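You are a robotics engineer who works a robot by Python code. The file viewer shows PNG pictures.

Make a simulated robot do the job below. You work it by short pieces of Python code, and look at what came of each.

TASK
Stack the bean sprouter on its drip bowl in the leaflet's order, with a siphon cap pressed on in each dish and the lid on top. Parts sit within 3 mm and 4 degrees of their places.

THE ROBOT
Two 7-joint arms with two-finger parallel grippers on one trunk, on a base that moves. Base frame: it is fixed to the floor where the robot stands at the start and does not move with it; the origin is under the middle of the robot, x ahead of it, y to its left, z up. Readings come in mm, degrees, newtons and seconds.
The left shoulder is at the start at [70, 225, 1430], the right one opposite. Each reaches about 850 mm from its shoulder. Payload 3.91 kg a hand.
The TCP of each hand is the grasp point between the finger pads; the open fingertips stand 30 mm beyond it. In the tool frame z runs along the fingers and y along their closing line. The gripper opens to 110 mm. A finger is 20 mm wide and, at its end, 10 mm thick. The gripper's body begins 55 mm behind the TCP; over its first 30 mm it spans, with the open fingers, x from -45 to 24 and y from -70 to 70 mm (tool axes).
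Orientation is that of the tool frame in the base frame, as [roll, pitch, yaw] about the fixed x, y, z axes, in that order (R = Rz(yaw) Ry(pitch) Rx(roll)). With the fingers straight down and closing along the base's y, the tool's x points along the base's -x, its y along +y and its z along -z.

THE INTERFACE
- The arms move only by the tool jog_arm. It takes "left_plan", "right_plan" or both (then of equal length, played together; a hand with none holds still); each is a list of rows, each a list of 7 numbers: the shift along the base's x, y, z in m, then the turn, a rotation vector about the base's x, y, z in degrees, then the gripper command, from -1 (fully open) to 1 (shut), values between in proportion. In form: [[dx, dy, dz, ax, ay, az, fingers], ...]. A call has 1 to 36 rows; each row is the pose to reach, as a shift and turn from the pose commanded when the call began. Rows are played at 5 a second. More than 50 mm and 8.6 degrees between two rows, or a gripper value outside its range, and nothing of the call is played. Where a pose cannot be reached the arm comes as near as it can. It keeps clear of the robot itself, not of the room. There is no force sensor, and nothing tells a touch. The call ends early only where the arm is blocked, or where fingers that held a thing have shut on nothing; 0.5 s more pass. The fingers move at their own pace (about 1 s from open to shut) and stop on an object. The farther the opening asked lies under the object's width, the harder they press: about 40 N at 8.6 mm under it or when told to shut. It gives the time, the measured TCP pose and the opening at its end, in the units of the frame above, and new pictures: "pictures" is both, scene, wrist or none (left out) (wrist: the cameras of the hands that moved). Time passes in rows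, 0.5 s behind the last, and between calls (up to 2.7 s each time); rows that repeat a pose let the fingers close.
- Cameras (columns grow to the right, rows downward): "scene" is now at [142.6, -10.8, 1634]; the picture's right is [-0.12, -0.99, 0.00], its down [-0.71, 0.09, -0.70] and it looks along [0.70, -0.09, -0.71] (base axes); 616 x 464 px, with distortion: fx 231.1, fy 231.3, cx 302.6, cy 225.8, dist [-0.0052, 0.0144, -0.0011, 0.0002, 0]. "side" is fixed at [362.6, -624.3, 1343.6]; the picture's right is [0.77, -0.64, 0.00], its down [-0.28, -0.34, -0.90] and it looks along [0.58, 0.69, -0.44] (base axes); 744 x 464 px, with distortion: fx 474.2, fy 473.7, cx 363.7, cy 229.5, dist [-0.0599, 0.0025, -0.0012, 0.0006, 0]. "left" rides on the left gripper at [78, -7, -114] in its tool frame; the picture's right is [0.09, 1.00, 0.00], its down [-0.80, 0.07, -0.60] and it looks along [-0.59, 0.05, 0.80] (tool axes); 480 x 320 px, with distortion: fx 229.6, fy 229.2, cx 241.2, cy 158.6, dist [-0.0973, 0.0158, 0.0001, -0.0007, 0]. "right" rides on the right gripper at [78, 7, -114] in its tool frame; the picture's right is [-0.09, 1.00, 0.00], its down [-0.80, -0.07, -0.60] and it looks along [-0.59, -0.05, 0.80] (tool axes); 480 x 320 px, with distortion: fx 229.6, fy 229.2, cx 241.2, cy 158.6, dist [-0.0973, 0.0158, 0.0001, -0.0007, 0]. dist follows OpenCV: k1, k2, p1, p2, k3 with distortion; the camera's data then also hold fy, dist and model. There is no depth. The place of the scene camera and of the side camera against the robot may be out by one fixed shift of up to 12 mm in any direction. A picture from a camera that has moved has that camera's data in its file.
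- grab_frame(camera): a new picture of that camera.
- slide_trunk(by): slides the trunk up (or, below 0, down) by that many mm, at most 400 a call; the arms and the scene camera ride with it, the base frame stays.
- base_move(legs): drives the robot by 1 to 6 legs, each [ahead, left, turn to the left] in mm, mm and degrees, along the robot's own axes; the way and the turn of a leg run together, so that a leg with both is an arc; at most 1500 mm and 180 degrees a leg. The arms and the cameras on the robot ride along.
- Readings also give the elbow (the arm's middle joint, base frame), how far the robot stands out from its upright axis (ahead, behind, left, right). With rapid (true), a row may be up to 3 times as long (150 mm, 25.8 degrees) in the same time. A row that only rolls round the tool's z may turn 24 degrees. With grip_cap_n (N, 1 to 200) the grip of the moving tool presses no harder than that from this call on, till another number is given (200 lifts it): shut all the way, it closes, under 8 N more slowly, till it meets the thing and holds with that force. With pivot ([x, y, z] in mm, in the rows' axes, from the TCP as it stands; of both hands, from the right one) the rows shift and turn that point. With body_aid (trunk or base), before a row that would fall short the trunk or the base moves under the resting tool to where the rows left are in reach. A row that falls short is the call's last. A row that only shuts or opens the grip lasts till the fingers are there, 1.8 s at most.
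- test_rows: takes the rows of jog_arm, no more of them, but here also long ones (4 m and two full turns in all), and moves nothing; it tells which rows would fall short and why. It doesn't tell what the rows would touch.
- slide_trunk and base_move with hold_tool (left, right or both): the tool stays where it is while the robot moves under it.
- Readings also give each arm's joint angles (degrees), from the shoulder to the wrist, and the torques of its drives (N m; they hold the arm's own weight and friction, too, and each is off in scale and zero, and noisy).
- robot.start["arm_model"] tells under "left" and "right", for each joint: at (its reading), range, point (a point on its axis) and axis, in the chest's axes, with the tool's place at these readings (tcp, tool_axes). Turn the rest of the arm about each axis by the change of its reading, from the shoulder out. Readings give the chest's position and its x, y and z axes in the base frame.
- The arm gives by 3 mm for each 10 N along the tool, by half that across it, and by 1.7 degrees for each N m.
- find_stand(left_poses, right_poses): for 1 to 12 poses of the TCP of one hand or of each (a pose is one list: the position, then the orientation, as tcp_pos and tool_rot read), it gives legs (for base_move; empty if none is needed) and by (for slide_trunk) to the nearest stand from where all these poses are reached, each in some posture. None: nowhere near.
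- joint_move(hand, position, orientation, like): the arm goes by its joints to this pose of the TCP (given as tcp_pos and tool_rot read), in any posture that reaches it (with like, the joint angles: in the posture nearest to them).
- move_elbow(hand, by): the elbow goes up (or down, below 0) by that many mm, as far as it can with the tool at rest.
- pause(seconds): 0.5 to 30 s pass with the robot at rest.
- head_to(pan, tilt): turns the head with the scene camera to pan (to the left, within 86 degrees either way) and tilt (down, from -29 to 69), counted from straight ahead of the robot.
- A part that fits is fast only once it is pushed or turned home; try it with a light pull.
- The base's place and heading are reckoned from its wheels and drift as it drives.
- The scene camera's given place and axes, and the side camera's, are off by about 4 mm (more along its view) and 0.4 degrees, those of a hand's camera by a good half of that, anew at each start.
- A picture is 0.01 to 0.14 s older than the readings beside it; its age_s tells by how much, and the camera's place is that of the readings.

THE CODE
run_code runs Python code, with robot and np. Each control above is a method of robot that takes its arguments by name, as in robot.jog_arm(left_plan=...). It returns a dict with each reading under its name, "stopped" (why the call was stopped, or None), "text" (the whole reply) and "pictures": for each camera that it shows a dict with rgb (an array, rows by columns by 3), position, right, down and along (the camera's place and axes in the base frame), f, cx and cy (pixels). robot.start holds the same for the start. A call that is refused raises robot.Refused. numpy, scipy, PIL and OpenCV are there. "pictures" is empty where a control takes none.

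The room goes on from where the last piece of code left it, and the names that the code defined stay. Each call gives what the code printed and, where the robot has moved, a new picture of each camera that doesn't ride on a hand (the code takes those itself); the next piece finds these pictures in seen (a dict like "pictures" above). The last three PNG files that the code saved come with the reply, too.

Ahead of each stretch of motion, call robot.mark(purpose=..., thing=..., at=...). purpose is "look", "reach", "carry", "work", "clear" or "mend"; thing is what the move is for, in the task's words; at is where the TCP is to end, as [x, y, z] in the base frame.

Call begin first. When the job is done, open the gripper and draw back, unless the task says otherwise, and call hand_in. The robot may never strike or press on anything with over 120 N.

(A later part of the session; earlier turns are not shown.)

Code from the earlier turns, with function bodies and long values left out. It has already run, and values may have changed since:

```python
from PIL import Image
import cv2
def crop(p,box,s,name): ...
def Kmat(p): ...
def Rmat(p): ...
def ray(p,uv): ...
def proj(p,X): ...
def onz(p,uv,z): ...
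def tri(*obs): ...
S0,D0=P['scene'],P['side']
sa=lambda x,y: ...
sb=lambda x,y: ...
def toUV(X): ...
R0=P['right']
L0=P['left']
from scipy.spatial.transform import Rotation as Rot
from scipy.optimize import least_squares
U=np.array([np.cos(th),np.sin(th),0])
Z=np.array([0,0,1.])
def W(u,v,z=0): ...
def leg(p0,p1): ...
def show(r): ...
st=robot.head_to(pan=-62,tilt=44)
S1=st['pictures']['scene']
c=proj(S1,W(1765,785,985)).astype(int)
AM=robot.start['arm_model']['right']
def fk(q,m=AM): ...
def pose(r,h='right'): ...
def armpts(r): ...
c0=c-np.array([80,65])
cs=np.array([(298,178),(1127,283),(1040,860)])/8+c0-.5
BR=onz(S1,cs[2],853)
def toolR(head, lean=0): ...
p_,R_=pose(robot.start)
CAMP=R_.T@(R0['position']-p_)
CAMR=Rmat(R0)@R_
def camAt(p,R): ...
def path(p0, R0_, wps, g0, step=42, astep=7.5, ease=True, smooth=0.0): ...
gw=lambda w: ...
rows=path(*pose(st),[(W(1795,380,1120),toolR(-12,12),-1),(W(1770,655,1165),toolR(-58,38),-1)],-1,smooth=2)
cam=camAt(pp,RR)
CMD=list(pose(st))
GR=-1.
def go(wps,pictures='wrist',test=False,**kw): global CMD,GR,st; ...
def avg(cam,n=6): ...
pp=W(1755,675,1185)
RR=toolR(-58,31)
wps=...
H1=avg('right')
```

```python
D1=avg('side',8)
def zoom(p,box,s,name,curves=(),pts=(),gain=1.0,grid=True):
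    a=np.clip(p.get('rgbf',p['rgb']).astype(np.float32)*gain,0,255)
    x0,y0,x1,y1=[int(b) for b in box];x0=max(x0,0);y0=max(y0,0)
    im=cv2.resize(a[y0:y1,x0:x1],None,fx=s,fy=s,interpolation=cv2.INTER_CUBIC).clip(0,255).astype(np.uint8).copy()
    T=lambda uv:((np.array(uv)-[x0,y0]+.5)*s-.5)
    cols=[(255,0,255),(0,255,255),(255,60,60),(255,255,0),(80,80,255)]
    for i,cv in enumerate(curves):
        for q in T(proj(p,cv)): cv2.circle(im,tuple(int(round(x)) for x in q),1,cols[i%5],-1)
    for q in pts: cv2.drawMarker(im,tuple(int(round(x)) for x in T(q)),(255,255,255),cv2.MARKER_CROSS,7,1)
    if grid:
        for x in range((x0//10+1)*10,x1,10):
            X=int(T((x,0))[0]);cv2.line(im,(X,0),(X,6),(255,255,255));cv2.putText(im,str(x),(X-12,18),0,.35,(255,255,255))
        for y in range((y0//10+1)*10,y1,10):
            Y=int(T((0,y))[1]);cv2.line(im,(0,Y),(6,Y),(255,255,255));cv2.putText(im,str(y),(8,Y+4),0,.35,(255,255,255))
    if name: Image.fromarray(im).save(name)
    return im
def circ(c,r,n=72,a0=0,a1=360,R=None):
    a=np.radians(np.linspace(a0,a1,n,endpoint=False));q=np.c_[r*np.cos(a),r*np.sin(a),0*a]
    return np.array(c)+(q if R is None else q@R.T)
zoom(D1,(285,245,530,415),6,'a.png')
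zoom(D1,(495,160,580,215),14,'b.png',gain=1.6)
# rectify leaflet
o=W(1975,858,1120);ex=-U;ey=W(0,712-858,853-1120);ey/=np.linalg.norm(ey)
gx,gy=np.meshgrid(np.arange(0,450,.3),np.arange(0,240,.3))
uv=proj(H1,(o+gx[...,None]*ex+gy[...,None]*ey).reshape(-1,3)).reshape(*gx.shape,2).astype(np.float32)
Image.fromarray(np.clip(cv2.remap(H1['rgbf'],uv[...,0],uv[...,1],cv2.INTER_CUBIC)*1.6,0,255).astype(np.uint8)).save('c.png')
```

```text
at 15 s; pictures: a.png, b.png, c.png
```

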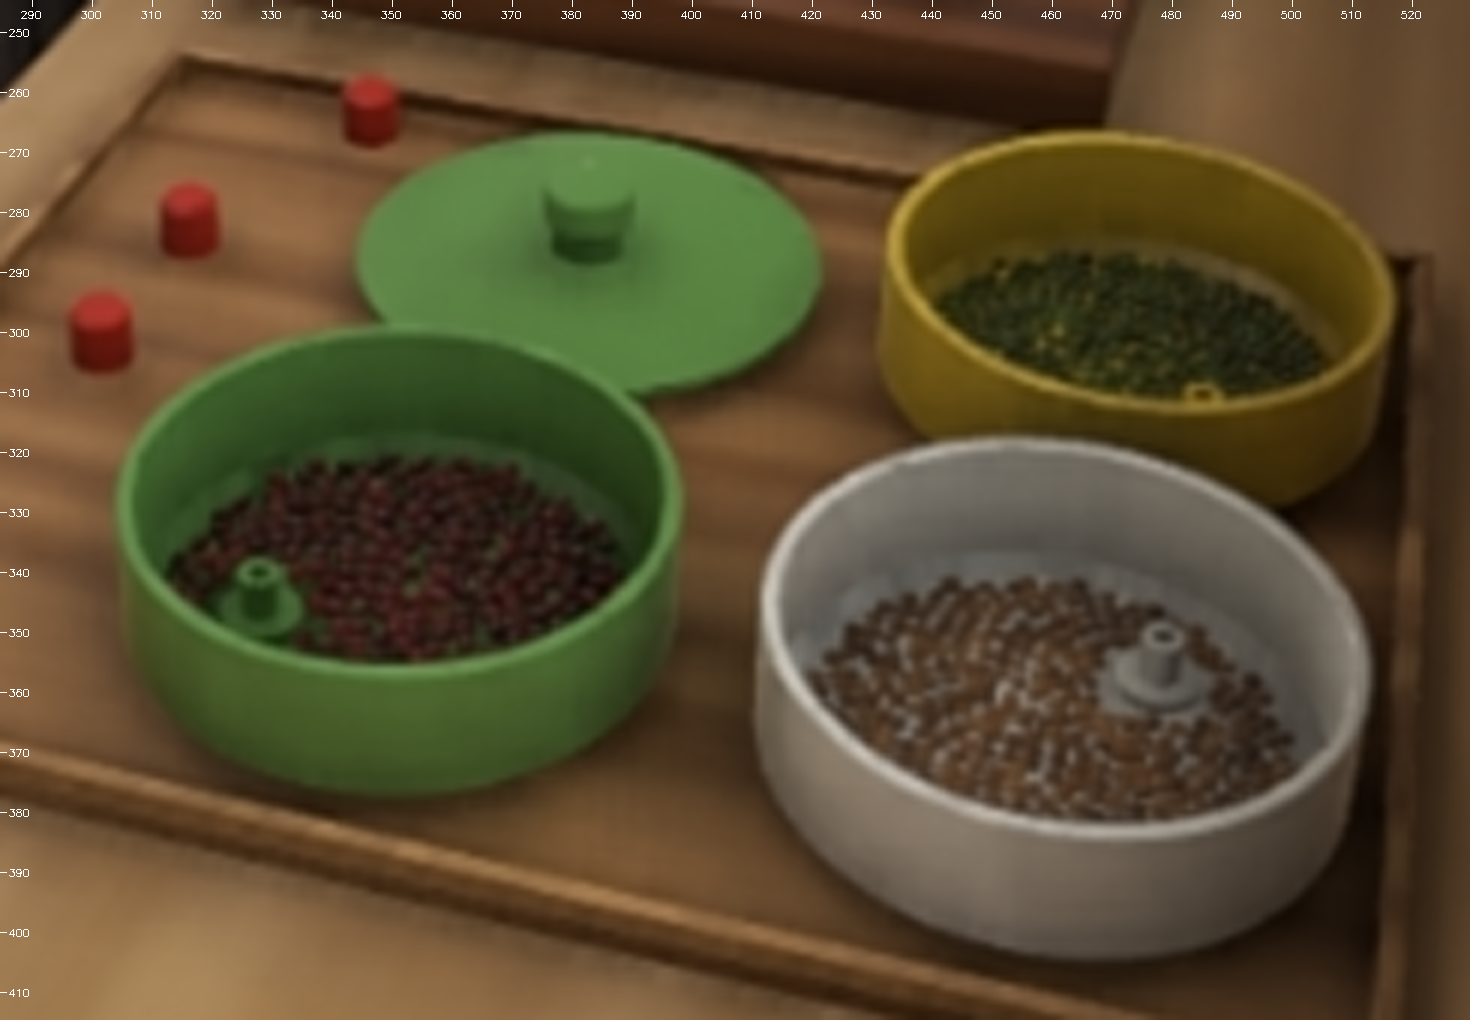

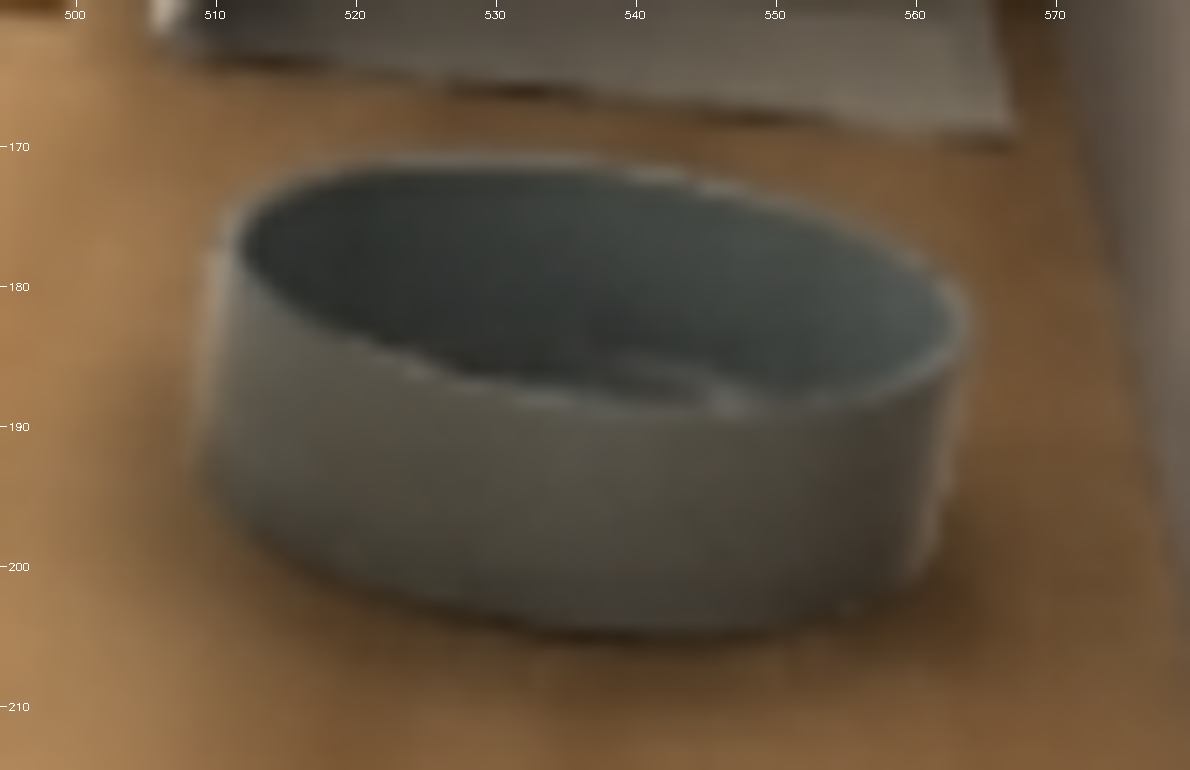

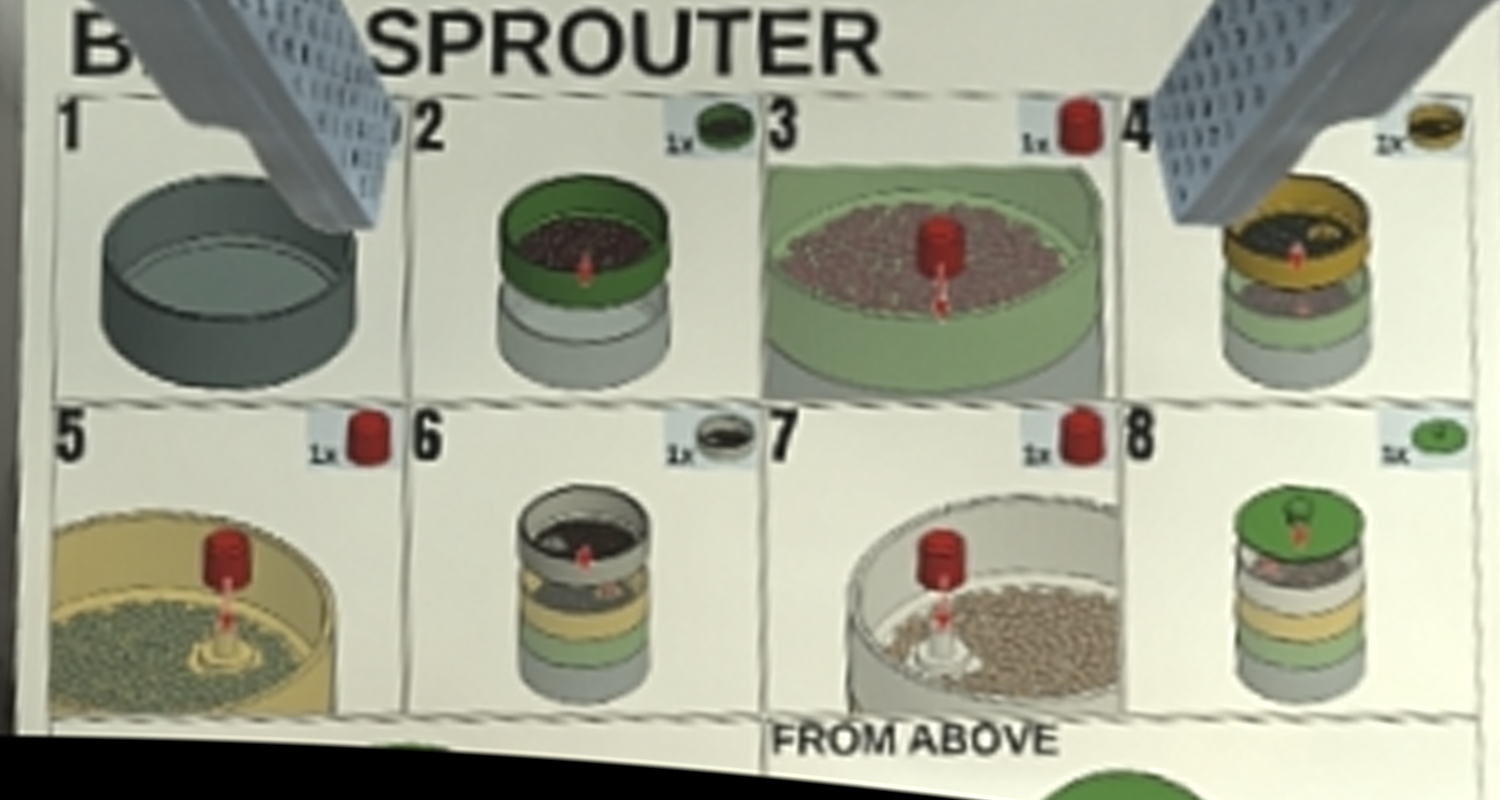

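```python
za=lambda x,y:(285+(x+.5)/6-.5,245+(y+.5)/6-.5)
zb=lambda x,y:(495+(x+.5)/14-.5,160+(y+.5)/14-.5)
def fitc(Q,r=None):
    Q=np.array(Q)[:,:2]
    f=least_squares(lambda x:np.linalg.norm(Q-x[:2],axis=1)-(x[2] if r is None else r),[*Q.mean(0),60])
    return f.x,np.abs(f.fun).max()
rims={'green':[(124,500),(400,330),(674,500),(400,669),(200,386),(600,383),(200,612),(600,618)],
'yellow':[(895,245),(1090,136),(1386,300),(1190,407),(1000,367),(1300,198),(960,167),(1330,375)],
'white':[(769,600),(1020,443),(1362,668),(1120,832),(900,769),(1250,520),(850,490),(1300,778)]}
sp={'green':(259,572),'yellow':(1202,394),'white':(1162,635)}
DS={}
for k in rims:
    x,e=fitc(onz(D1,[za(*q) for q in rims[k]],897));s=onz(D1,za(*sp[k]),875)
    d=s[:2]-x[:2];DS[k]=x;print(k,toUV([*x[:2],0]),x[2],e,'spout r',np.linalg.norm(d),'ang',np.degrees(np.arctan2(d[1],d[0])))
x,e=fitc(onz(D1,[zb(*q) for q in [(230,245),(480,160),(960,322),(750,410),(400,358),(750,190),(550,398),(900,255)]],897));print('bowl',toUV([*x[:2],0]),x[2],e);DS['bowl']=x
x,e=fitc(onz(D1,[za(*q) for q in [(355,262),(585,132),(823,265),(660,393),(430,168),(750,170),(770,350)]],863));print('lid',toUV([*x[:2],0]),x[2],e);DS['lid']=x
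for q in [(370,91),(188,200),(100,309)]: print(toUV(onz(D1,za(*q),871)))
cv=[]
for k in rims: cv+=[circ([*DS[k][:2],897],DS[k][2]),circ([*DS[k][:2],859],DS[k][2]+1.5)]
zoom(D1,(285,245,530,415),6,'a.png',cv)
zoom(D1,(495,160,580,215),14,'b.png',[circ([*DS['bowl'][:2],897],DS['bowl'][2]),circ([*DS['bowl'][:2],850],DS['bowl'][2]+1.5)],gain=1.6)
```

```text
green [519.35 525.36   0.  ] 68.612713342404 1.3396555382807662 spout r 36.84364556712807 ang 151.01036152724475
yellow [679.   690.18   0.  ] 68.3096456668765 2.4335717575746685 spout r 35.419923065485015 ang -105.98990337469776
white [518.19 691.09   0.  ] 67.95019716954364 2.264768676961509 spout r 36.99145002300513 ang -6.097451865218372
bowl [1278.77  795.78    0.  ] 69.56251434063074 2.2613979152028207
lid [686.26 527.72   0.  ] 72.27010577818012 1.463922018176774
[746.96 434.1  871.  ]
[665.28 403.42 871.  ]
[601.89 402.57 871.  ]
at 15 s; pictures: a.png, b.png
```

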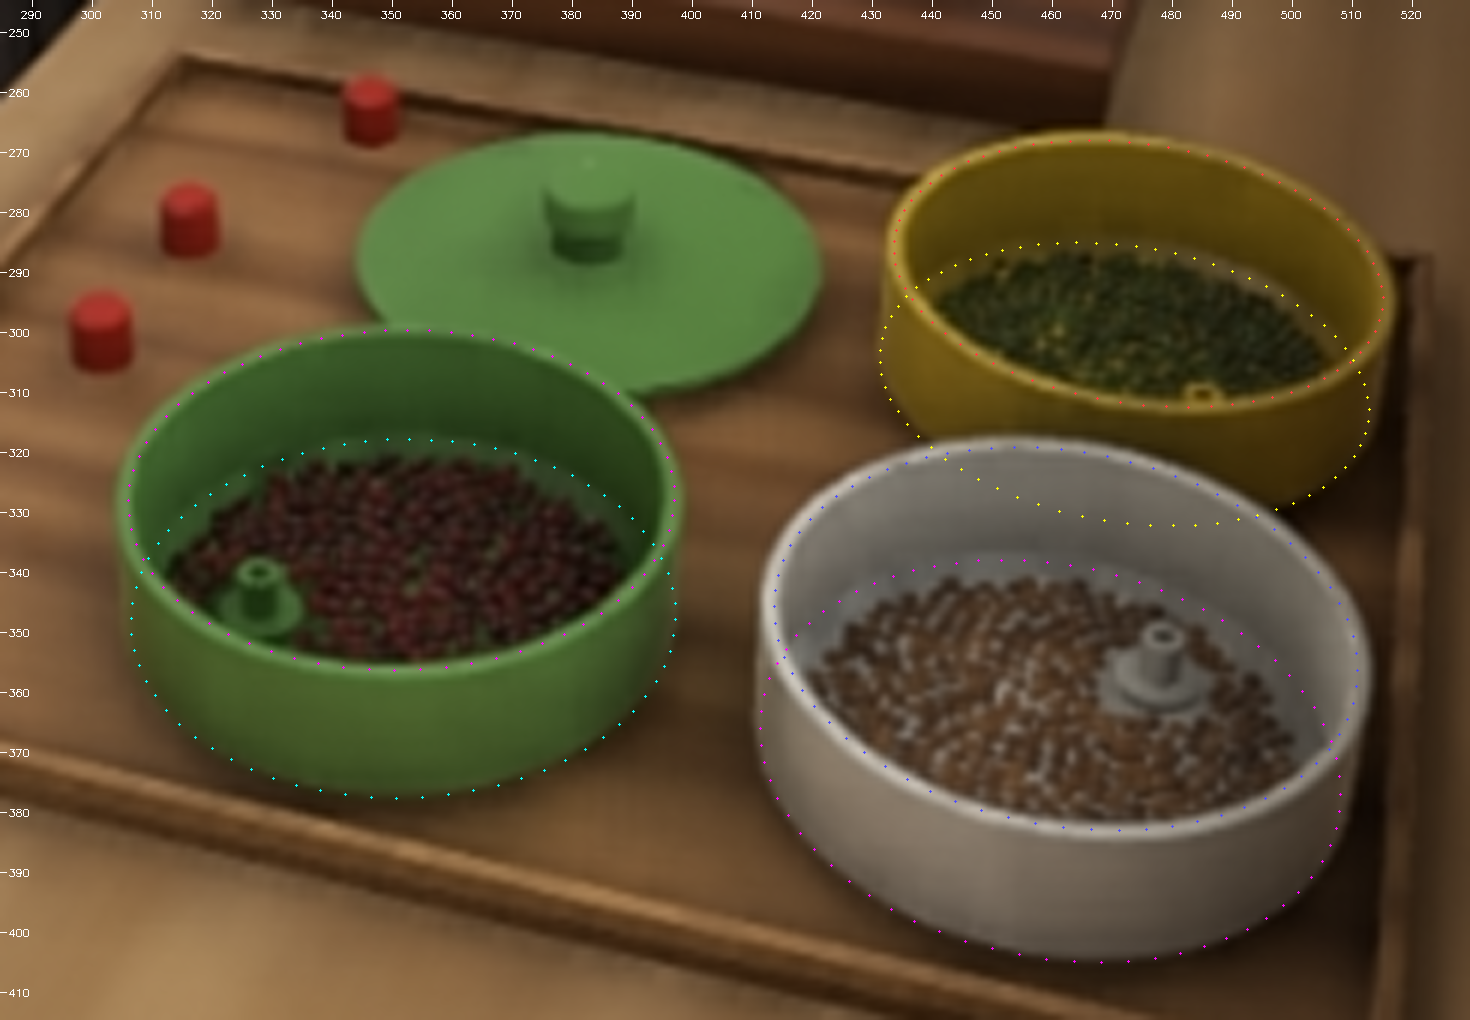

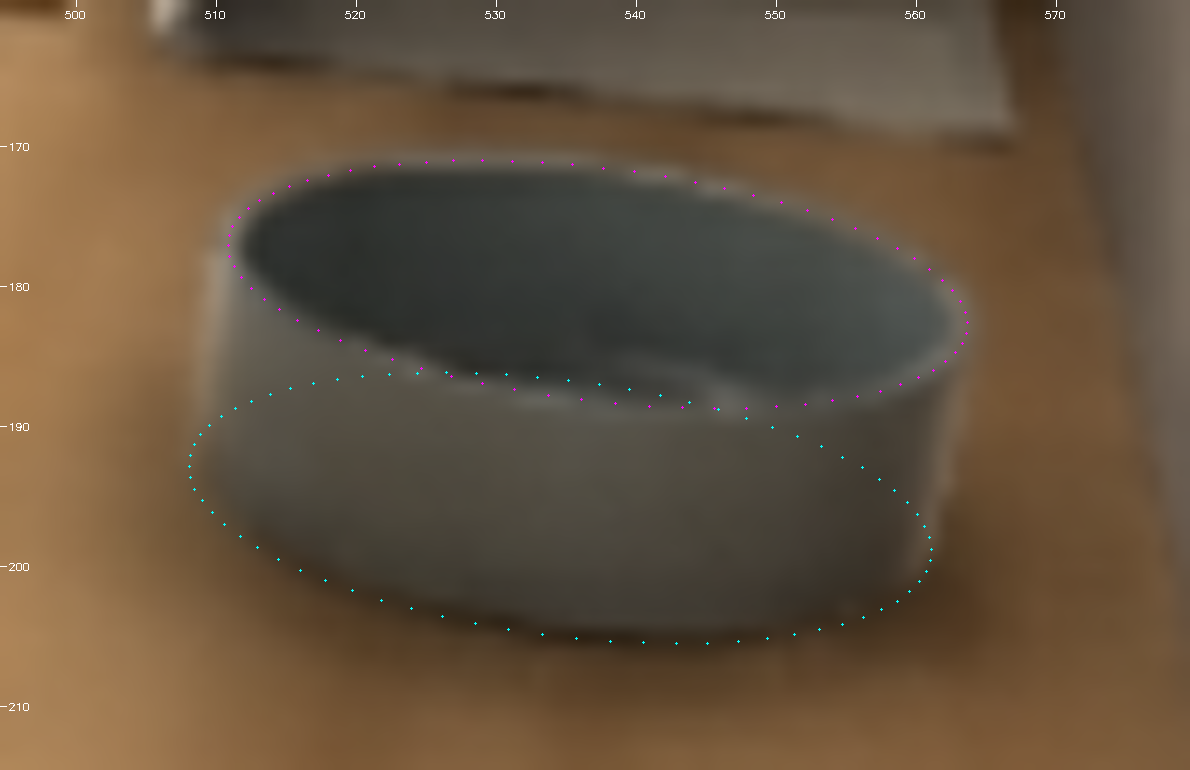

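```python
t=robot.test_rows(right_plan=[[0,0,0.01,0,0,0,-1]]);print(t)
lo=np.array(AM['range'])[:,0];hi=np.array(AM['range'])[:,1]
def chest(u,v,head,z=1430): return W(u,v,z)+Rot.from_euler('z',head,degrees=True).apply([4.5,-4,0]),Rot.from_euler('z',head,degrees=True).as_matrix()
def ik(ch,p,R,q5=None,q0=None):
    pc=ch[1].T@(p-ch[0]);Rc=ch[1].T@R
    q0=np.array([10,50,40,60,0,-70,20.] if q0 is None else q0)
    def f(q):
        _,t,Rq,_=fk(q)
        return np.r_[t-pc,200*Rot.from_matrix(Rq@Rc.T).as_rotvec(),(q[4]-q5) if q5 is not None else 0,0.002*(q-q0)]
    r=least_squares(f,np.clip(q0,lo+1,hi-1),bounds=(lo,hi))
    pts,t,_,_=fk(r.x)
    return r.x,np.linalg.norm(r.fun[:6]),np.array([toUV(ch[1]@x+ch[0]) for x in [*pts,t]])
def clear(A,off=(0,0)):
    # distance of forearm axis from the top edge of the other leaflet
    seg=np.vstack([np.linspace(A[3],A[4],30),np.linspace(A[4],A[5],8),np.linspace(A[5],A[7],10)])
    e=np.c_[np.clip(seg[:,0],1028+off[0],1450+off[0]),np.full(len(seg),624+off[1]),np.full(len(seg),1121)]
    return np.linalg.norm(seg-e,axis=1).min()
for bu,bv in [(1150,45),(1200,45),(1050,45)]:
  for tp in [W(1210,796,938),W(1220,762,938),W(1274,760,936),W(1251,818,974)]:
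    print(bu,bv,toUV(tp))
    for q5 in (-60,-45,-30,-15,0,30):
        q,e,A=ik(chest(bu,bv,16),tp,toolR(-58),q5);print('   ',q.round(0),round(e,1),'elbow',A[3].round(0),'clear',round(clear(A)))
zoom(S0,(170,170,370,420),5,'a.png',[np.linspace(W(180,345,z),W(2000,345,z),100) for z in (0,400,500)])
zoom(L0,(0,0,260,200),5,'b.png',[np.linspace(W(180,345,z),W(700,345,z),100) for z in (0,400,500)])
zoom(D1,(220,0,540,330),4,'c.png',[circ(W(1493,0,z),265) for z in (0,200)],gain=1.5)
```

```text
{'stopped': None, 'text': 'every row is in reach', 'every row is in reach': '', 'pictures': {}}
1150 45 [1210.  796.  938.]
    [  4.  40.  60.  44. -60. -73.  66.] 0.0 elbow [1124.  489. 1211.] clear 59
    [  7.  33.  66.  51. -45. -81.  48.] 0.0 elbow [1142.  466. 1191.] clear 40
    [  8.  29.  68.  55. -30. -84.  33.] 0.0 elbow [1154.  452. 1180.] clear 31
    [  9.  26.  67.  58. -15. -86.  19.] 0.0 elbow [1163.  444. 1175.] clear 27
    [ 11.  25.  65.  59.  -0. -86.   6.] 0.0 elbow [1172.  440. 1173.] clear 26
    [ 16.  26.  63.  55.  30. -84. -21.] 0.0 elbow [1193.  448. 1180.] clear 30
1150 45 [1220.  762.  938.]
    [  4.  29.  67.  58. -60. -82.  64.] 0.0 elbow [1138.  447. 1177.] clear 32
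    [  6.  24.  69.  63. -45. -86.  48.] 0.0 elbow [1151.  428. 1166.] clear 22
    [  7.  21.  69.  66. -30. -88.  34.] 0.0 elbow [1160.  416. 1160.] clear 18
    [  7.  19.  67.  68. -15. -89.  21.] 0.0 elbow [1166.  409. 1156.] clear 15
    [  8.  18.  65.  69.  -0. -89.   8.] 0.0 elbow [1172.  406. 1155.] clear 15
    [ 11.  19.  61.  66.  30. -88. -19.] 0.0 elbow [1187.  412. 1160.] clear 17
1150 45 [1274.  760.  936.]
    [  8.  31.  57.  54. -60. -80.  72.] 0.0 elbow [1153.  459. 1185.] clear 37
    [  9.  25.  61.  60. -45. -85.  55.] 0.0 elbow [1166.  438. 1171.] clear 25
    [ 10.  22.  61.  63. -30. -87.  41.] 0.0 elbow [1174.  424. 1164.] clear 19
    [ 10.  20.  60.  65. -15. -88.  27.] 0.0 elbow [1181.  415. 1160.] clear 16
    [ 11.  19.  58.  66.  -0. -88.  14.] 0.0 elbow [1187.  412. 1159.] clear 15
    [ 15.  19.  54.  63.  30. -87. -13.] 0.0 elbow [1205.  416. 1164.] clear 18
1150 45 [1251.  818.  974.]
    [ 13.  44.  55.  39. -60. -77.  68.] 0.0 elbow [1151.  512. 1232.] clear 89
    [ 14.  37.  62.  47. -45. -85.  51.] 0.0 elbow [1164.  490. 1210.] clear 70
    [ 14.  33.  63.  52. -30. -87.  37.] 0.0 elbow [1173.  476. 1198.] clear 61
    [ 15.  31.  61.  55. -15. -89.  23.] 0.0 elbow [1181.  468. 1192.] clear 56
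    [ 16.  30.  60.  56.  -0. -89.  10.] 0.0 elbow [1188.  464. 1191.] clear 55
    [ 20.  30.  55.  52.  30. -87. -17.] 0.0 elbow [1206.  470. 1198.] clear 60
1200 45 [1210.  796.  938.]
    [ -1.  39.  68.  45. -60. -74.  60.] 0.0 elbow [1155.  481. 1208.] clear 55
    [  3.  32.  73.  52. -45. -82.  43.] 0.0 elbow [1175.  460. 1188.] clear 38
    [  5.  29.  74.  56. -30. -85.  28.] 0.0 elbow [1188.  448. 1178.] clear 30
    [  6.  27.  73.  59. -15. -86.  14.] 0.0 elbow [1198.  440. 1173.] clear 26
    [  8.  26.  72.  60.  -0. -86.   0.] 0.0 elbow [1207.  438. 1171.] clear 25
    [ 13.  26.  69.  56.  30. -85. -27.] 0.0 elbow [1227.  447. 1178.] clear 30
1200 45 [1220.  762.  938.]
    [  1.  28.  75.  59. -60. -83.  57.] 0.0 elbow [1173.  439. 1174.] clear 29
    [  3.  23.  76.  64. -45. -87.  42.] 0.0 elbow [1188.  423. 1164.] clear 20
    [  4.  21.  75.  67. -30. -88.  28.] 0.0 elbow [1197.  411. 1158.] clear 16
    [  5.  19.  74.  69. -15. -89.  15.] 0.0 elbow [1204.  405. 1154.] clear 15
    [  6.  18.  71.  70.  -0. -89.   2.] 0.0 elbow [1209.  402. 1153.] clear 14
    [  9.  19.  67.  67.  30. -88. -24.] 0.0 elbow [1223.  411. 1158.] clear 16
1200 45 [1274.  760.  936.]
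    [  4.  29.  66.  58. -60. -82.  65.] 0.0 elbow [1188.  446. 1177.] clear 30
    [  6.  24.  69.  63. -45. -86.  49.] 0.0 elbow [1202.  427. 1165.] clear 21
    [  7.  21.  68.  66. -30. -88.  34.] 0.0 elbow [1210.  415. 1159.] clear 16
    [  7.  19.  67.  68. -15. -88.  21.] 0.0 elbow [1217.  407. 1156.] clear 14
    [  8.  18.  65.  69.  -0. -89.   8.] 0.0 elbow [1223.  404. 1155.] clear 13
    [ 11.  19.  60.  66.  30. -88. -18.] 0.0 elbow [1238.  411. 1159.] clear 15
1200 45 [1251.  818.  974.]
    [  8.  42.  65.  43. -60. -80.  62.] 0.0 elbow [1182.  501. 1222.] clear 81
    [  9.  36.  69.  50. -45. -86.  45.] 0.0 elbow [1197.  482. 1203.] clear 65
    [ 10.  32.  69.  55. -30. -88.  31.] 0.0 elbow [1207.  469. 1193.] clear 57
    [ 11.  30.  68.  57. -15. -89.  18.] 0.0 elbow [1214.  462. 1187.] clear 53
    [ 12.  29.  66.  58.  -0. -90.   5.] 0.0 elbow [1221.  459. 1186.] clear 52
    [ 16.  30.  61.  55.  30. -88. -22.] 0.0 elbow [1236.  467. 1193.] clear 57
1050 45 [1210.  796.  938.]
    [ 18.  46.  34.  32. -60. -63.  80.] 0.0 elbow [1070.  521. 1245.] clear 87
    [ 16.  37.  49.  42. -45. -76.  61.] 0.0 elbow [1079.  491. 1212.] clear 57
    [ 17.  32.  53.  47. -30. -81.  45.] 0.0 elbow [1088.  472. 1197.] clear 43
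    [ 17.  29.  53.  50. -15. -83.  31.] 0.0 elbow [1098.  461. 1190.] clear 37
    [ 19.  27.  53.  51.  -0. -84.  17.] 0.0 elbow [1107.  456. 1188.] clear 34
    [ 25.  26.  51.  47.  30. -81. -11.] 0.0 elbow [1132.  459. 1197.] clear 39
1050 45 [1220.  762.  938.]
    [ 13.  34.  48.  48. -60. -76.  78.] 0.0 elbow [1069.  478. 1200.] clear 49
    [ 13.  28.  53.  55. -45. -83.  61.] 0.0 elbow [1081.  453. 1182.] clear 33
    [ 13.  24.  54.  59. -30. -85.  46.] 0.0 elbow [1089.  438. 1173.] clear 25
    [ 14.  22.  54.  61. -15. -87.  32.] 0.0 elbow [1096.  428. 1169.] clear 21
    [ 15.  20.  52.  62.  -0. -87.  19.] 0.0 elbow [1103.  423. 1167.] clear 20
    [ 19.  20.  49.  59.  30. -85.  -8.] 0.0 elbow [1123.  426. 1173.] clear 22
1050 45 [1274.  760.  936.]
    [ 21.  39.  31.  38. -60. -68.  87.] 0.0 elbow [1094.  502. 1226.] clear 68
    [ 19.  31.  43.  46. -45. -79.  68.] 0.0 elbow [1102.  473. 1200.] clear 43
    [ 19.  27.  46.  51. -30. -83.  52.] 0.0 elbow [1110.  454. 1187.] clear 32
    [ 19.  24.  46.  54. -15. -84.  38.] 0.0 elbow [1117.  442. 1181.] clear 26
    [ 20.  22.  45.  55.   0. -85.  25.] 0.0 elbow [1125.  436. 1179.] clear 24
    [ 25.  21.  44.  51.  30. -83.  -3.] 0.0 elbow [1149.  436. 1187.] clear 27
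1050 45 [1251.  818.  974.]
    [ 42.  53.   6.  11. -60. -53.  83.] 0.0 elbow [1120.  553. 1309.] clear 150
    [ 27.  42.  40.  32. -45. -76.  63.] 0.0 elbow [1105.  520. 1248.] clear 98
    [ 26.  37.  46.  39. -30. -82.  48.] 0.0 elbow [1112.  500. 1228.] clear 81
    [ 26.  34.  47.  43. -15. -84.  34.] 0.0 elbow [1120.  489. 1218.] clear 72
    [ 27.  32.  46.  44.  -0. -85.  20.] 0.0 elbow [1128.  483. 1216.] clear 70
    [ 33.  31.  44.  39.  30. -82.  -8.] 0.0 elbow [1152.  486. 1228.] clear 77
at 15 s; pictures: scene, side, a.png, b.png, c.png
```

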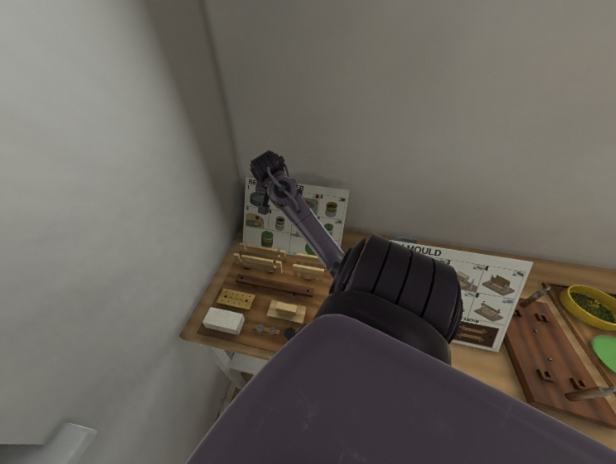

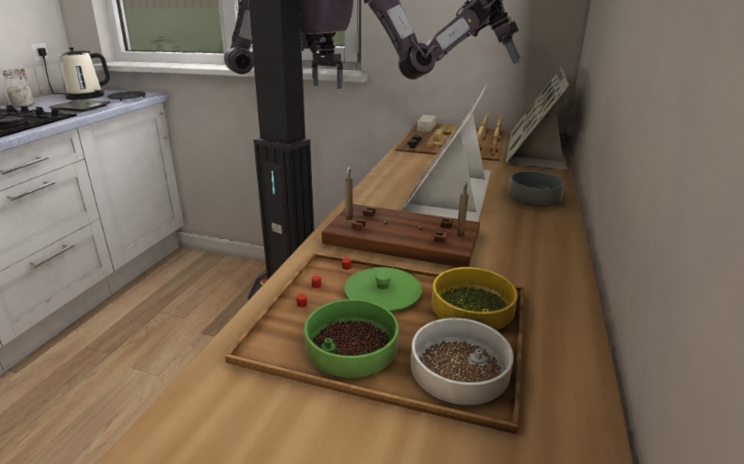

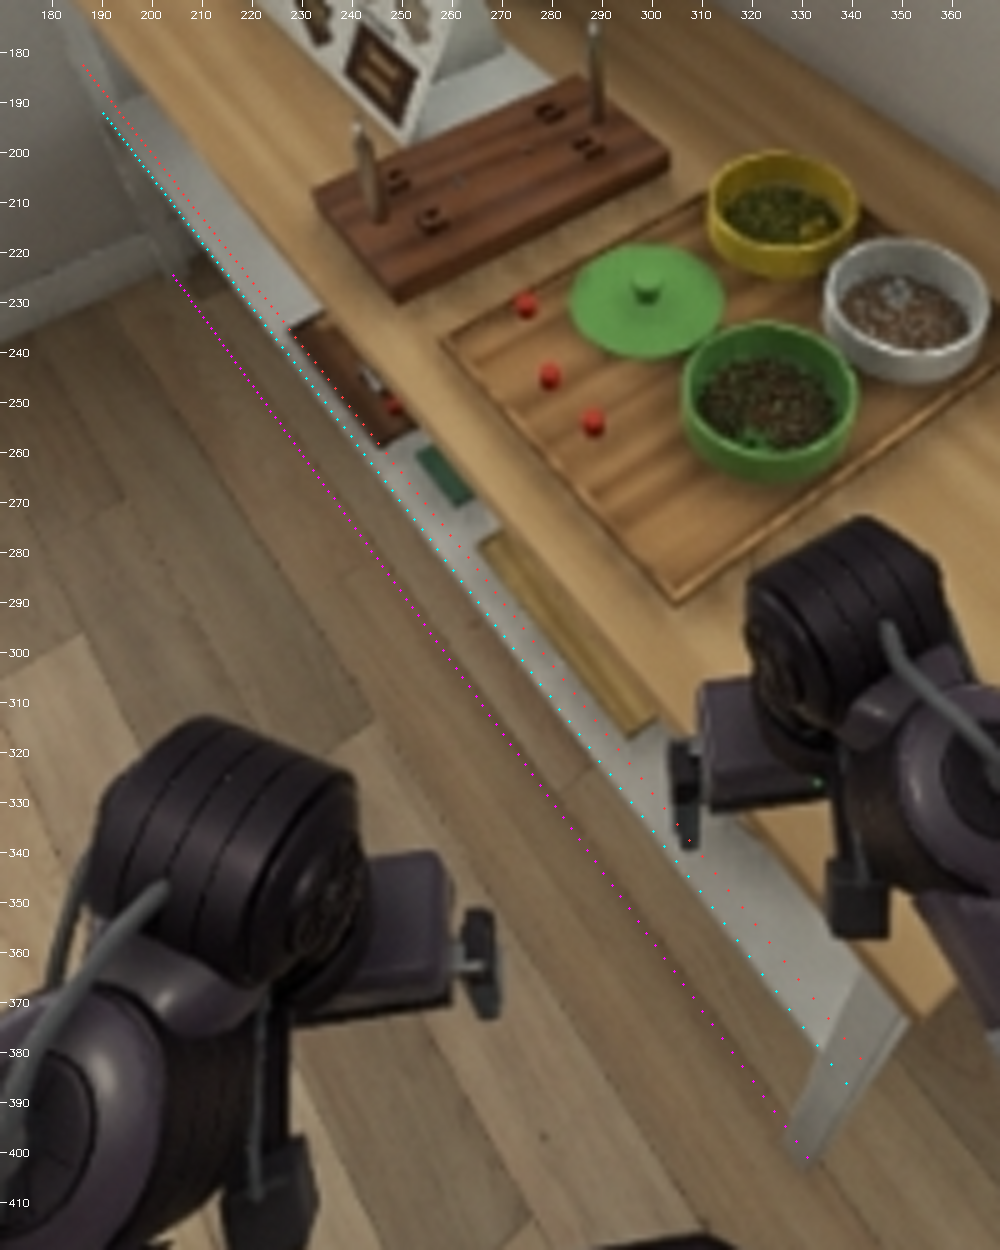

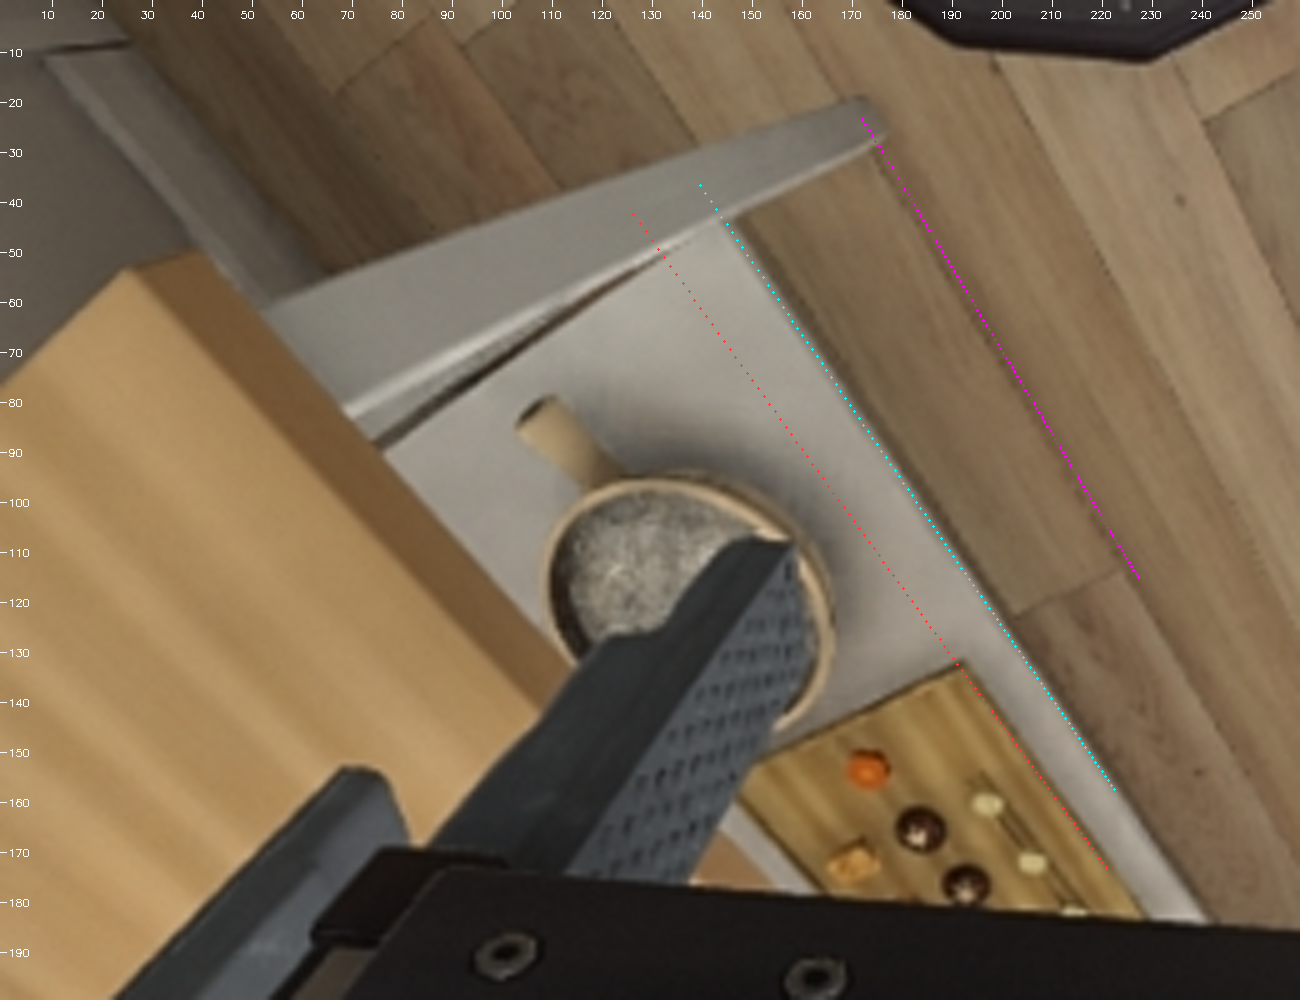

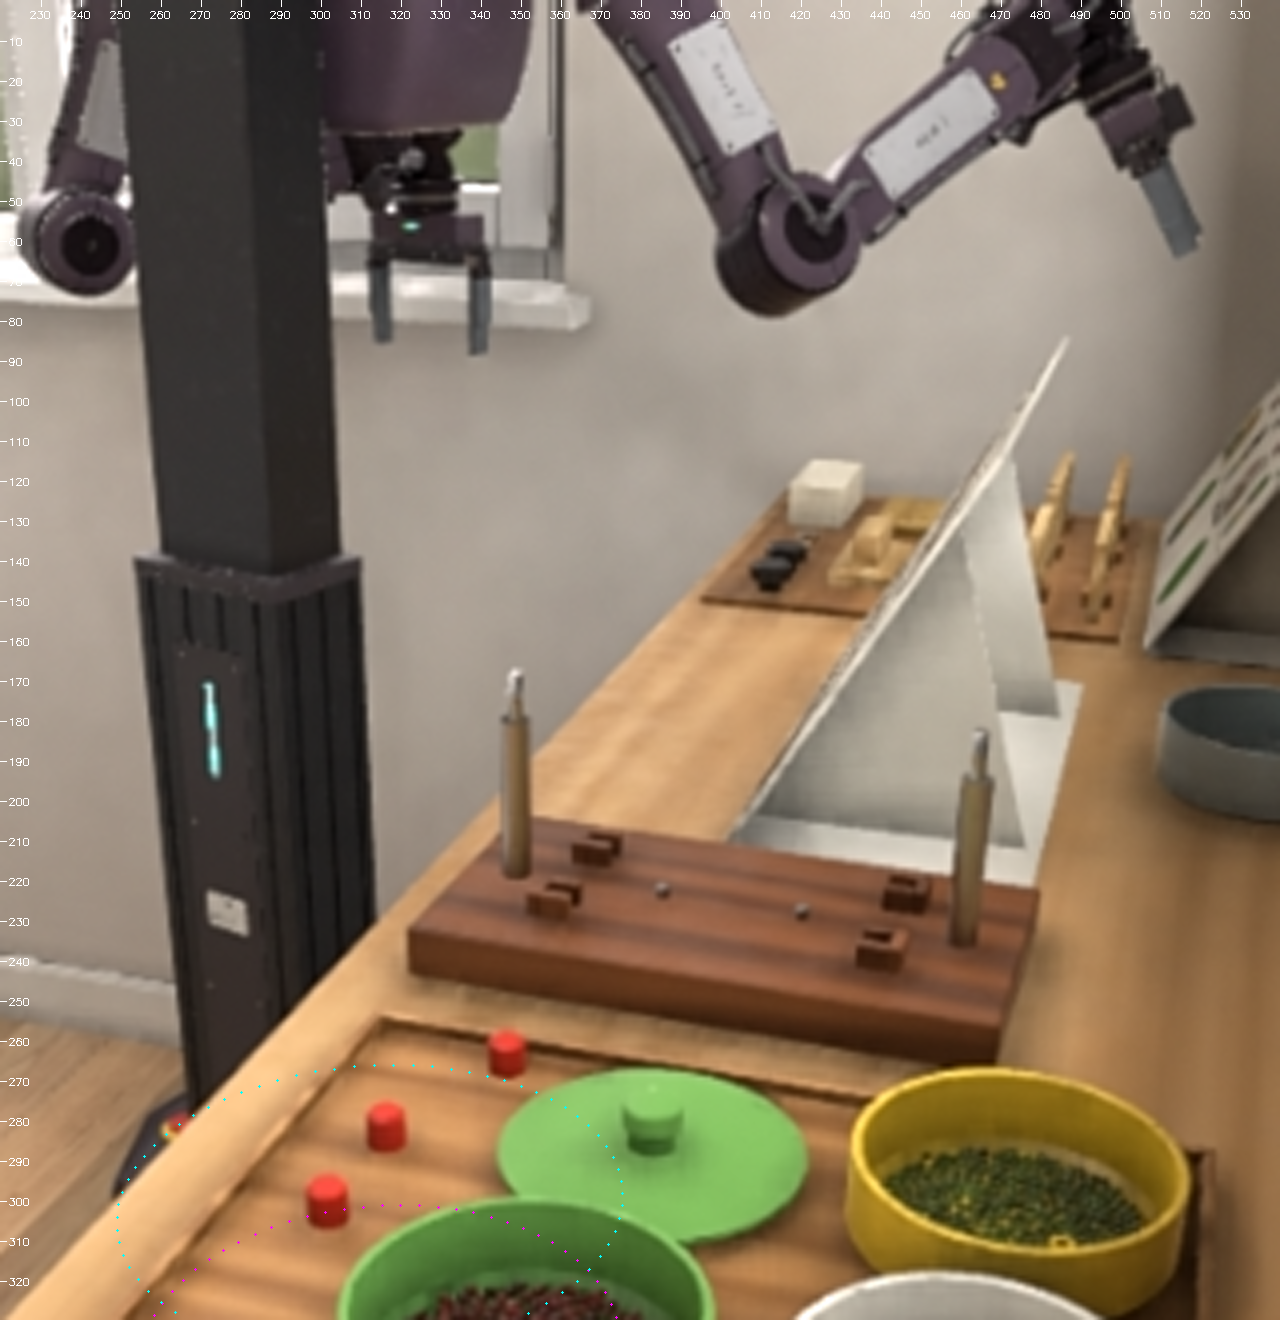

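```python
def ikz(ch,p,R,ez,q0):
    pc=ch[1].T@(p-ch[0]);Rc=ch[1].T@R;q0=np.array(q0,float)
    def f(q):
        pts,t,Rq,_=fk(q)
        return np.r_[t-pc,200*Rot.from_matrix(Rq@Rc.T).as_rotvec(),0.03*(pts[3][2]+ch[0][2]-ez),0.002*(q-q0)]
    r=least_squares(f,np.clip(q0,lo+.5,hi-.5),bounds=(lo,hi))
    pts,t,_,_=fk(r.x)
    return r.x,np.linalg.norm(r.fun[:6]),np.array([toUV(ch[1]@x+ch[0]) for x in [*pts,t]])
for (bu,bv,hd),tps in [((1180,50,16),[(W(1210,796,938),-58),(W(1274,760,936),-58),(W(1210,796,1080),-58)]),((1120,60,16),[(W(1210,796,938),-58),(W(1274,760,936),-58),(W(1210,796,1080),-58)]),((350,50,16),[(W(451,525,900),-58),(W(600,403,888),-20)])]:
  for tp,hh in tps:
    print(bu,bv,hd,toUV(tp))
    q,e,A=ik(chest(bu,bv,hd),tp,toolR(hh),-20)
    for ez in (1160,1200,1240,1280,1320,1360,1400):
        q,e,A=ikz(chest(bu,bv,hd),tp,toolR(hh),ez,q-[0,0,0,0,5,0,-5]);print('   ',q.round(0),round(e,1),'elbow',A[3].round(0),'clear',round(clear(A)))
```

```text
1180 50 16 [1210.  796.  938.]
    [  8.  24.  70.  61.  -2. -87.   4.] 0.0 elbow [1192.  438. 1169.] clear 24
    [  2.  36.  68.  48. -58. -77.  60.] 0.0 elbow [1147.  479. 1200.] clear 50
    [ -5.  48.  49.  40. -71. -55.  83.] 0.0 elbow [1119.  513. 1240.] clear 88
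    [-10.  58.  25.  40. -72. -29.  99.] 0.0 elbow [1106.  538. 1280.] clear 124
    [-13.  69.   0.  44. -66.  -5. 114.] 0.0 elbow [1105.  558. 1320.] clear 150
    [ -7.  79. -30.  50. -54.  13. 131.] 0.0 elbow [1115.  574. 1360.] clear 161
    [  59.   84. -117.   57.  -36.   25.  150.] 0.0 elbow [1139.  585. 1398.] clear 157
1180 50 16 [1274.  760.  936.]
    [  7.  21.  66.  66. -35. -87.  41.] 0.0 elbow [1194.  421. 1160.] clear 17
    [  1.  37.  53.  52. -73. -69.  87.] 0.0 elbow [1150.  480. 1200.] clear 53
    [ -6.  49.  33.  51. -76. -46. 104.] 0.0 elbow [1121.  513. 1240.] clear 90
    [-10.  59.  14.  53. -72. -25. 116.] 0.0 elbow [1108.  539. 1280.] clear 120
    [-10.  69.  -5.  56. -66.  -8. 127.] 0.0 elbow [1110.  559. 1320.] clear 136
    [  1.  79. -34.  60. -55.   5. 140.] 0.0 elbow [1123.  576. 1360.] clear 136
    [  65.   83. -116.   64.  -41.   17.  154.] 0.0 elbow [1150.  587. 1398.] clear 133
1180 50 16 [1210.  796. 1080.]
    [  10.   26.   69.   80.   -1. -108.    3.] 0.0 elbow [1194.  449. 1175.] clear 96
    [  23.   29.   86.   72.  -61. -115.   46.] 0.0 elbow [1237.  476. 1200.] clear 99
    [  24.   30.   87.   71.  -63. -115.   47.] 0.0 elbow [1238.  478. 1201.] clear 99
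    [  24.   30.   87.   71.  -63. -115.   47.] 0.1 elbow [1238.  478. 1201.] clear 99
    [  24.   30.   87.   71.  -63. -115.   47.] 0.1 elbow [1238.  478. 1201.] clear 99
    [  24.   30.   87.   71.  -63. -115.   47.] 0.2 elbow [1238.  478. 1201.] clear 99
    [  24.   30.   87.   71.  -63. -115.   47.] 0.2 elbow [1238.  478. 1201.] clear 99
1120 60 16 [1210.  796.  938.]
    [ 11.  22.  62.  62.  -2. -87.  12.] 0.0 elbow [1149.  443. 1167.] clear 23
    [  6.  36.  59.  49. -61. -76.  70.] 0.0 elbow [1107.  492. 1200.] clear 52
    [  2.  48.  38.  41. -72. -54.  92.] 0.0 elbow [1083.  529. 1240.] clear 92
    [ -1.  59.  12.  42. -72. -28. 108.] 0.0 elbow [1072.  555. 1280.] clear 128
    [  3.  69. -16.  46. -66.  -6. 122.] 0.0 elbow [1073.  575. 1320.] clear 154
    [ 22.  78. -58.  52. -55.  11. 137.] 0.0 elbow [1084.  589. 1360.] clear 164
    [  76.   78. -134.   58.  -36.   24.  157.] 0.0 elbow [1112.  599. 1399.] clear 159
1120 60 16 [1274.  760.  936.]
    [ 11.  20.  57.  66. -27. -88.  42.] 0.0 elbow [1154.  429. 1160.] clear 17
    [  8.  36.  45.  51. -71. -71.  91.] 0.0 elbow [1118.  493. 1200.] clear 54
    [  4.  49.  22.  49. -76. -47. 110.] 0.0 elbow [1095.  531. 1240.] clear 92
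    [  5.  60.  -1.  51. -72. -26. 122.] 0.0 elbow [1086.  557. 1280.] clear 124
    [ 12.  69. -28.  54. -66.  -8. 134.] 0.0 elbow [1090.  577. 1320.] clear 136
    [ 36.  76. -71.  58. -55.   7. 146.] 0.0 elbow [1105.  592. 1360.] clear 136
    [  79.   75. -132.   63.  -40.   18.  162.] 0.0 elbow [1134.  599. 1399.] clear 131
1120 60 16 [1210.  796. 1080.]
    [  13.   24.   62.   81.   -1. -109.   10.] 0.0 elbow [1153.  453. 1173.] clear 94
    [  26.   26.   80.   73.  -61. -115.   53.] 0.0 elbow [1201.  475. 1198.] clear 97
    [  26.   26.   80.   73.  -61. -115.   53.] 0.0 elbow [1201.  475. 1198.] clear 97
    [  26.   26.   80.   73.  -61. -115.   53.] 0.1 elbow [1201.  476. 1198.] clear 97
    [  26.   26.   80.   73.  -61. -115.   53.] 0.1 elbow [1201.  476. 1198.] clear 97
    [  26.   26.   80.   73.  -61. -115.   53.] 0.2 elbow [1201.  476. 1198.] clear 97
    [  26.   26.   80.   73.  -61. -115.   53.] 0.2 elbow [1201.  476. 1198.] clear 97
350 50 16 [451. 525. 900.]
    [-15. -18.  50. 108.  -2. -84.  24.] 0.0 elbow [ 317.  195. 1148.] clear 586
    [-15. -19.  50. 108.  -0. -84.  22.] 0.0 elbow [ 318.  195. 1148.] clear 586
    [-15. -19.  50. 108.  -0. -84.  22.] 0.0 elbow [ 318.  195. 1148.] clear 586
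    [-15. -19.  49. 108.   0. -84.  22.] 0.1 elbow [ 318.  195. 1148.] clear 586
    [-15. -19.  49. 108.   0. -84.  22.] 0.1 elbow [ 318.  195. 1148.] clear 586
    [-15. -19.  49. 108.   0. -84.  22.] 0.1 elbow [ 318.  195. 1148.] clear 586
    [-15. -19.  49. 108.   0. -84.  22.] 0.1 elbow [ 318.  195. 1148.] clear 586
350 50 16 [600. 403. 888.]
    [-20.  -3.   9. 103.  -2. -83.  29.] 0.0 elbow [ 278.  255. 1142.] clear 484
    [-20.  -3.   8. 103.  -0. -83.  27.] 0.0 elbow [ 278.  254. 1142.] clear 484
    [-20.  -3.   8. 103.  -0. -83.  27.] 0.0 elbow [ 278.  254. 1142.] clear 484
    [-20.  -3.   8. 103.   0. -83.  27.] 0.0 elbow [ 278.  254. 1142.] clear 484
    [-20.  -3.   8. 103.   0. -83.  27.] 0.1 elbow [ 278.  254. 1142.] clear 484
    [-20.  -3.   8. 103.   0. -83.  27.] 0.1 elbow [ 278.  254. 1142.] clear 484
    [-20.  -3.   8. 103.   0. -83.  27.] 0.1 elbow [ 278.  254. 1142.] clear 484
at 15 s; pictures: none, as the robot has not moved
```

```python
def dirv(a): return np.array([np.cos(np.radians(a)),np.sin(np.radians(a)),0])
C={k:np.array([*DS[k][:2],0]) for k in DS}
T_A=[('green',C['green']+68.5*dirv(196)+903*Z,106),('greenup',C['green']+68.5*dirv(196)+1060*Z,106),('yellow',C['yellow']+68.5*dirv(179)+903*Z,89),('white',C['white']+68.5*dirv(159)+903*Z,69),('cap1',W(747,434,890),80),('cap3',W(602,403,890),80),('cap3up',W(602,403,1040),80),('lid',C['lid']+903*Z,80),('carry',W(700,760,1090),85)]
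T_B=[('dish1',C['bowl']+68.5*dirv(175)+940*Z,85),('cap1',C['bowl']+36*dirv(130)+936*Z,95),('cap2',C['bowl']+36*dirv(250)+974*Z,75),('cap3',C['bowl']+36*dirv(10)+1012*Z,45),('lidup',C['bowl']+1110*Z,80)]
def survey(bu,bv,hd,T,ez=1320):
    print(bu,bv,hd)
    for n,tp,h in T:
        q,e,A=ikz(chest(bu,bv,hd),tp,toolR(h),ez,[-10,68,-5,70,-60,-8,-20]);print('   %8s'%n,q.round(0),round(e,1),'elbow',A[3].round(0),'clear',round(clear(A)))
for bu in (350,480,600): survey(bu,50,10,T_A)
for bu in (1060,1130): survey(bu,60,10,T_B)
```

```text
350 50 10
      green [-20.  70. -21. 105. -53. -29.  -0.] 0.0 elbow [ 207.  541. 1320.] clear 587
    greenup [-48.  70.  32. 127. -84. -21.  17.] 0.1 elbow [ 171.  532. 1355.] clear 586
     yellow [ 56.  53. -87.  56. -58.  -3.  13.] 0.0 elbow [ 398.  561. 1320.] clear 408
      white [  3.  70. -34.  81. -57. -15.  24.] 0.0 elbow [ 248.  556. 1320.] clear 552
       cap1 [  68.   27. -109.   62.  -55.   -4.   57.] 0.0 elbow [ 522.  494. 1320.] clear 336
       cap3 [  60.   49. -107.   96.  -52.  -23.   62.] 0.0 elbow [ 419.  555. 1320.] clear 460
     cap3up [ 55.  58. -74. 116. -84. -23.  74.] 0.0 elbow [ 373.  571. 1334.] clear 480
        lid [ 62.  44. -97.  68. -58.  -9.  42.] 0.0 elbow [ 445.  545. 1320.] clear 354
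      carry [ 59.  33.  12.  23. -65. -84. -46.] 0.0 elbow [ 474.  530. 1320.] clear 355
480 50 10
      green [  78.   97. -147.  112.  -22.  -19.   -5.] 0.0 elbow [ 321.  555. 1420.] clear 587
    greenup [ 107.  141. -122.  133.  -84.  -24.  -12.] 0.1 elbow [ 191.  397. 1354.] clear 586
     yellow [ 14.  70. -44.  76. -58. -13.   4.] 0.0 elbow [ 397.  562. 1320.] clear 408
      white [-48.  60.  19.  88. -56. -18.   6.] 0.0 elbow [ 276.  499. 1320.] clear 552
       cap1 [  59.   50. -103.   91.  -53.  -20.   57.] 0.0 elbow [ 545.  556. 1320.] clear 322
       cap3 [ 28.  69. -83. 112. -44. -36.  46.] 0.0 elbow [ 416.  565. 1319.] clear 459
     cap3up [ -8.  72. -19. 136. -84. -32.  66.] 0.0 elbow [ 359.  554. 1329.] clear 480
        lid [ 37.  65. -74.  92. -56. -20.  37.] 0.0 elbow [ 445.  569. 1320.] clear 353
      carry [ 68.  67. -71.  55. -84.  -6.   1.] 0.1 elbow [ 476.  587. 1386.] clear 355
600 50 10
      green [-66. 102. -40. 108.  17. -13.  -0.] 0.1 elbow [ 518.  583. 1437.] clear 578
    greenup [  63.  147. -117.  131.  -44.   -7.  -31.] 0.6 elbow [ 310.  372. 1531.] clear 586
     yellow [-39.  64.  11.  84. -57. -16. -11.] 0.0 elbow [ 419.  518. 1320.] clear 408
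      white [-66. 106. -34.  90.  11.   6.  45.] 0.1 elbow [ 537.  587. 1444.] clear 548
       cap1 [ 31.  68. -81. 107. -47. -31.  45.] 0.0 elbow [ 544.  567. 1319.] clear 318
       cap3 [-60.  51.   2. 119. -34. -43.   2.] 0.0 elbow [ 351.  450. 1320.] clear 482
     cap3up [ 113.  145. -142.  144.  -84.  -42.   26.] 2.1 elbow [ 315.  377. 1320.] clear 479
        lid [-30.  68.  -9. 104. -53. -28.  20.] 0.0 elbow [ 439.  530. 1320.] clear 356
      carry [ -1.  82.  -3.  72. -84.  -7.  -3.] 0.1 elbow [ 488.  572. 1386.] clear 355
1060 60 10
      dish1 [ 36.  64. -53.  52. -66.  -8.  -7.] 0.0 elbow [1031.  579. 1320.] clear 131
       cap1 [ 52.  55. -70.  38. -66.  -3. -16.] 0.0 elbow [1092.  574. 1320.] clear 136
       cap2 [ 52.  48. -20.  10. -67. -40. -37.] 0.0 elbow [1119.  568. 1320.] clear 165
       cap3 [ 54.  44.  -4.  14. -65. -59.  -9.] 0.0 elbow [1138.  562. 1320.] clear 171
      lidup [ 79.  65. -84.  46. -84.  -1.   1.] 0.1 elbow [1076.  597. 1405.] clear 172
1130 60 10
      dish1 [  8.  69. -25.  60. -66. -10. -11.] 0.0 elbow [1039.  570. 1320.] clear 131
       cap1 [ 32.  66. -49.  52. -66.  -7. -18.] 0.0 elbow [1089.  578. 1320.] clear 136
       cap2 [ 39.  61. -37.  31. -73. -16. -18.] 0.0 elbow [1116.  579. 1320.] clear 174
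       cap3 [ 45.  56. -26.  29. -80. -32.  12.] 0.0 elbow [1148.  577. 1320.] clear 184
      lidup [ 68.  78. -73.  59. -84.  -2.   1.] 0.1 elbow [1076.  597. 1405.] clear 172
at 15 s; pictures: none, as the robot has not moved
```

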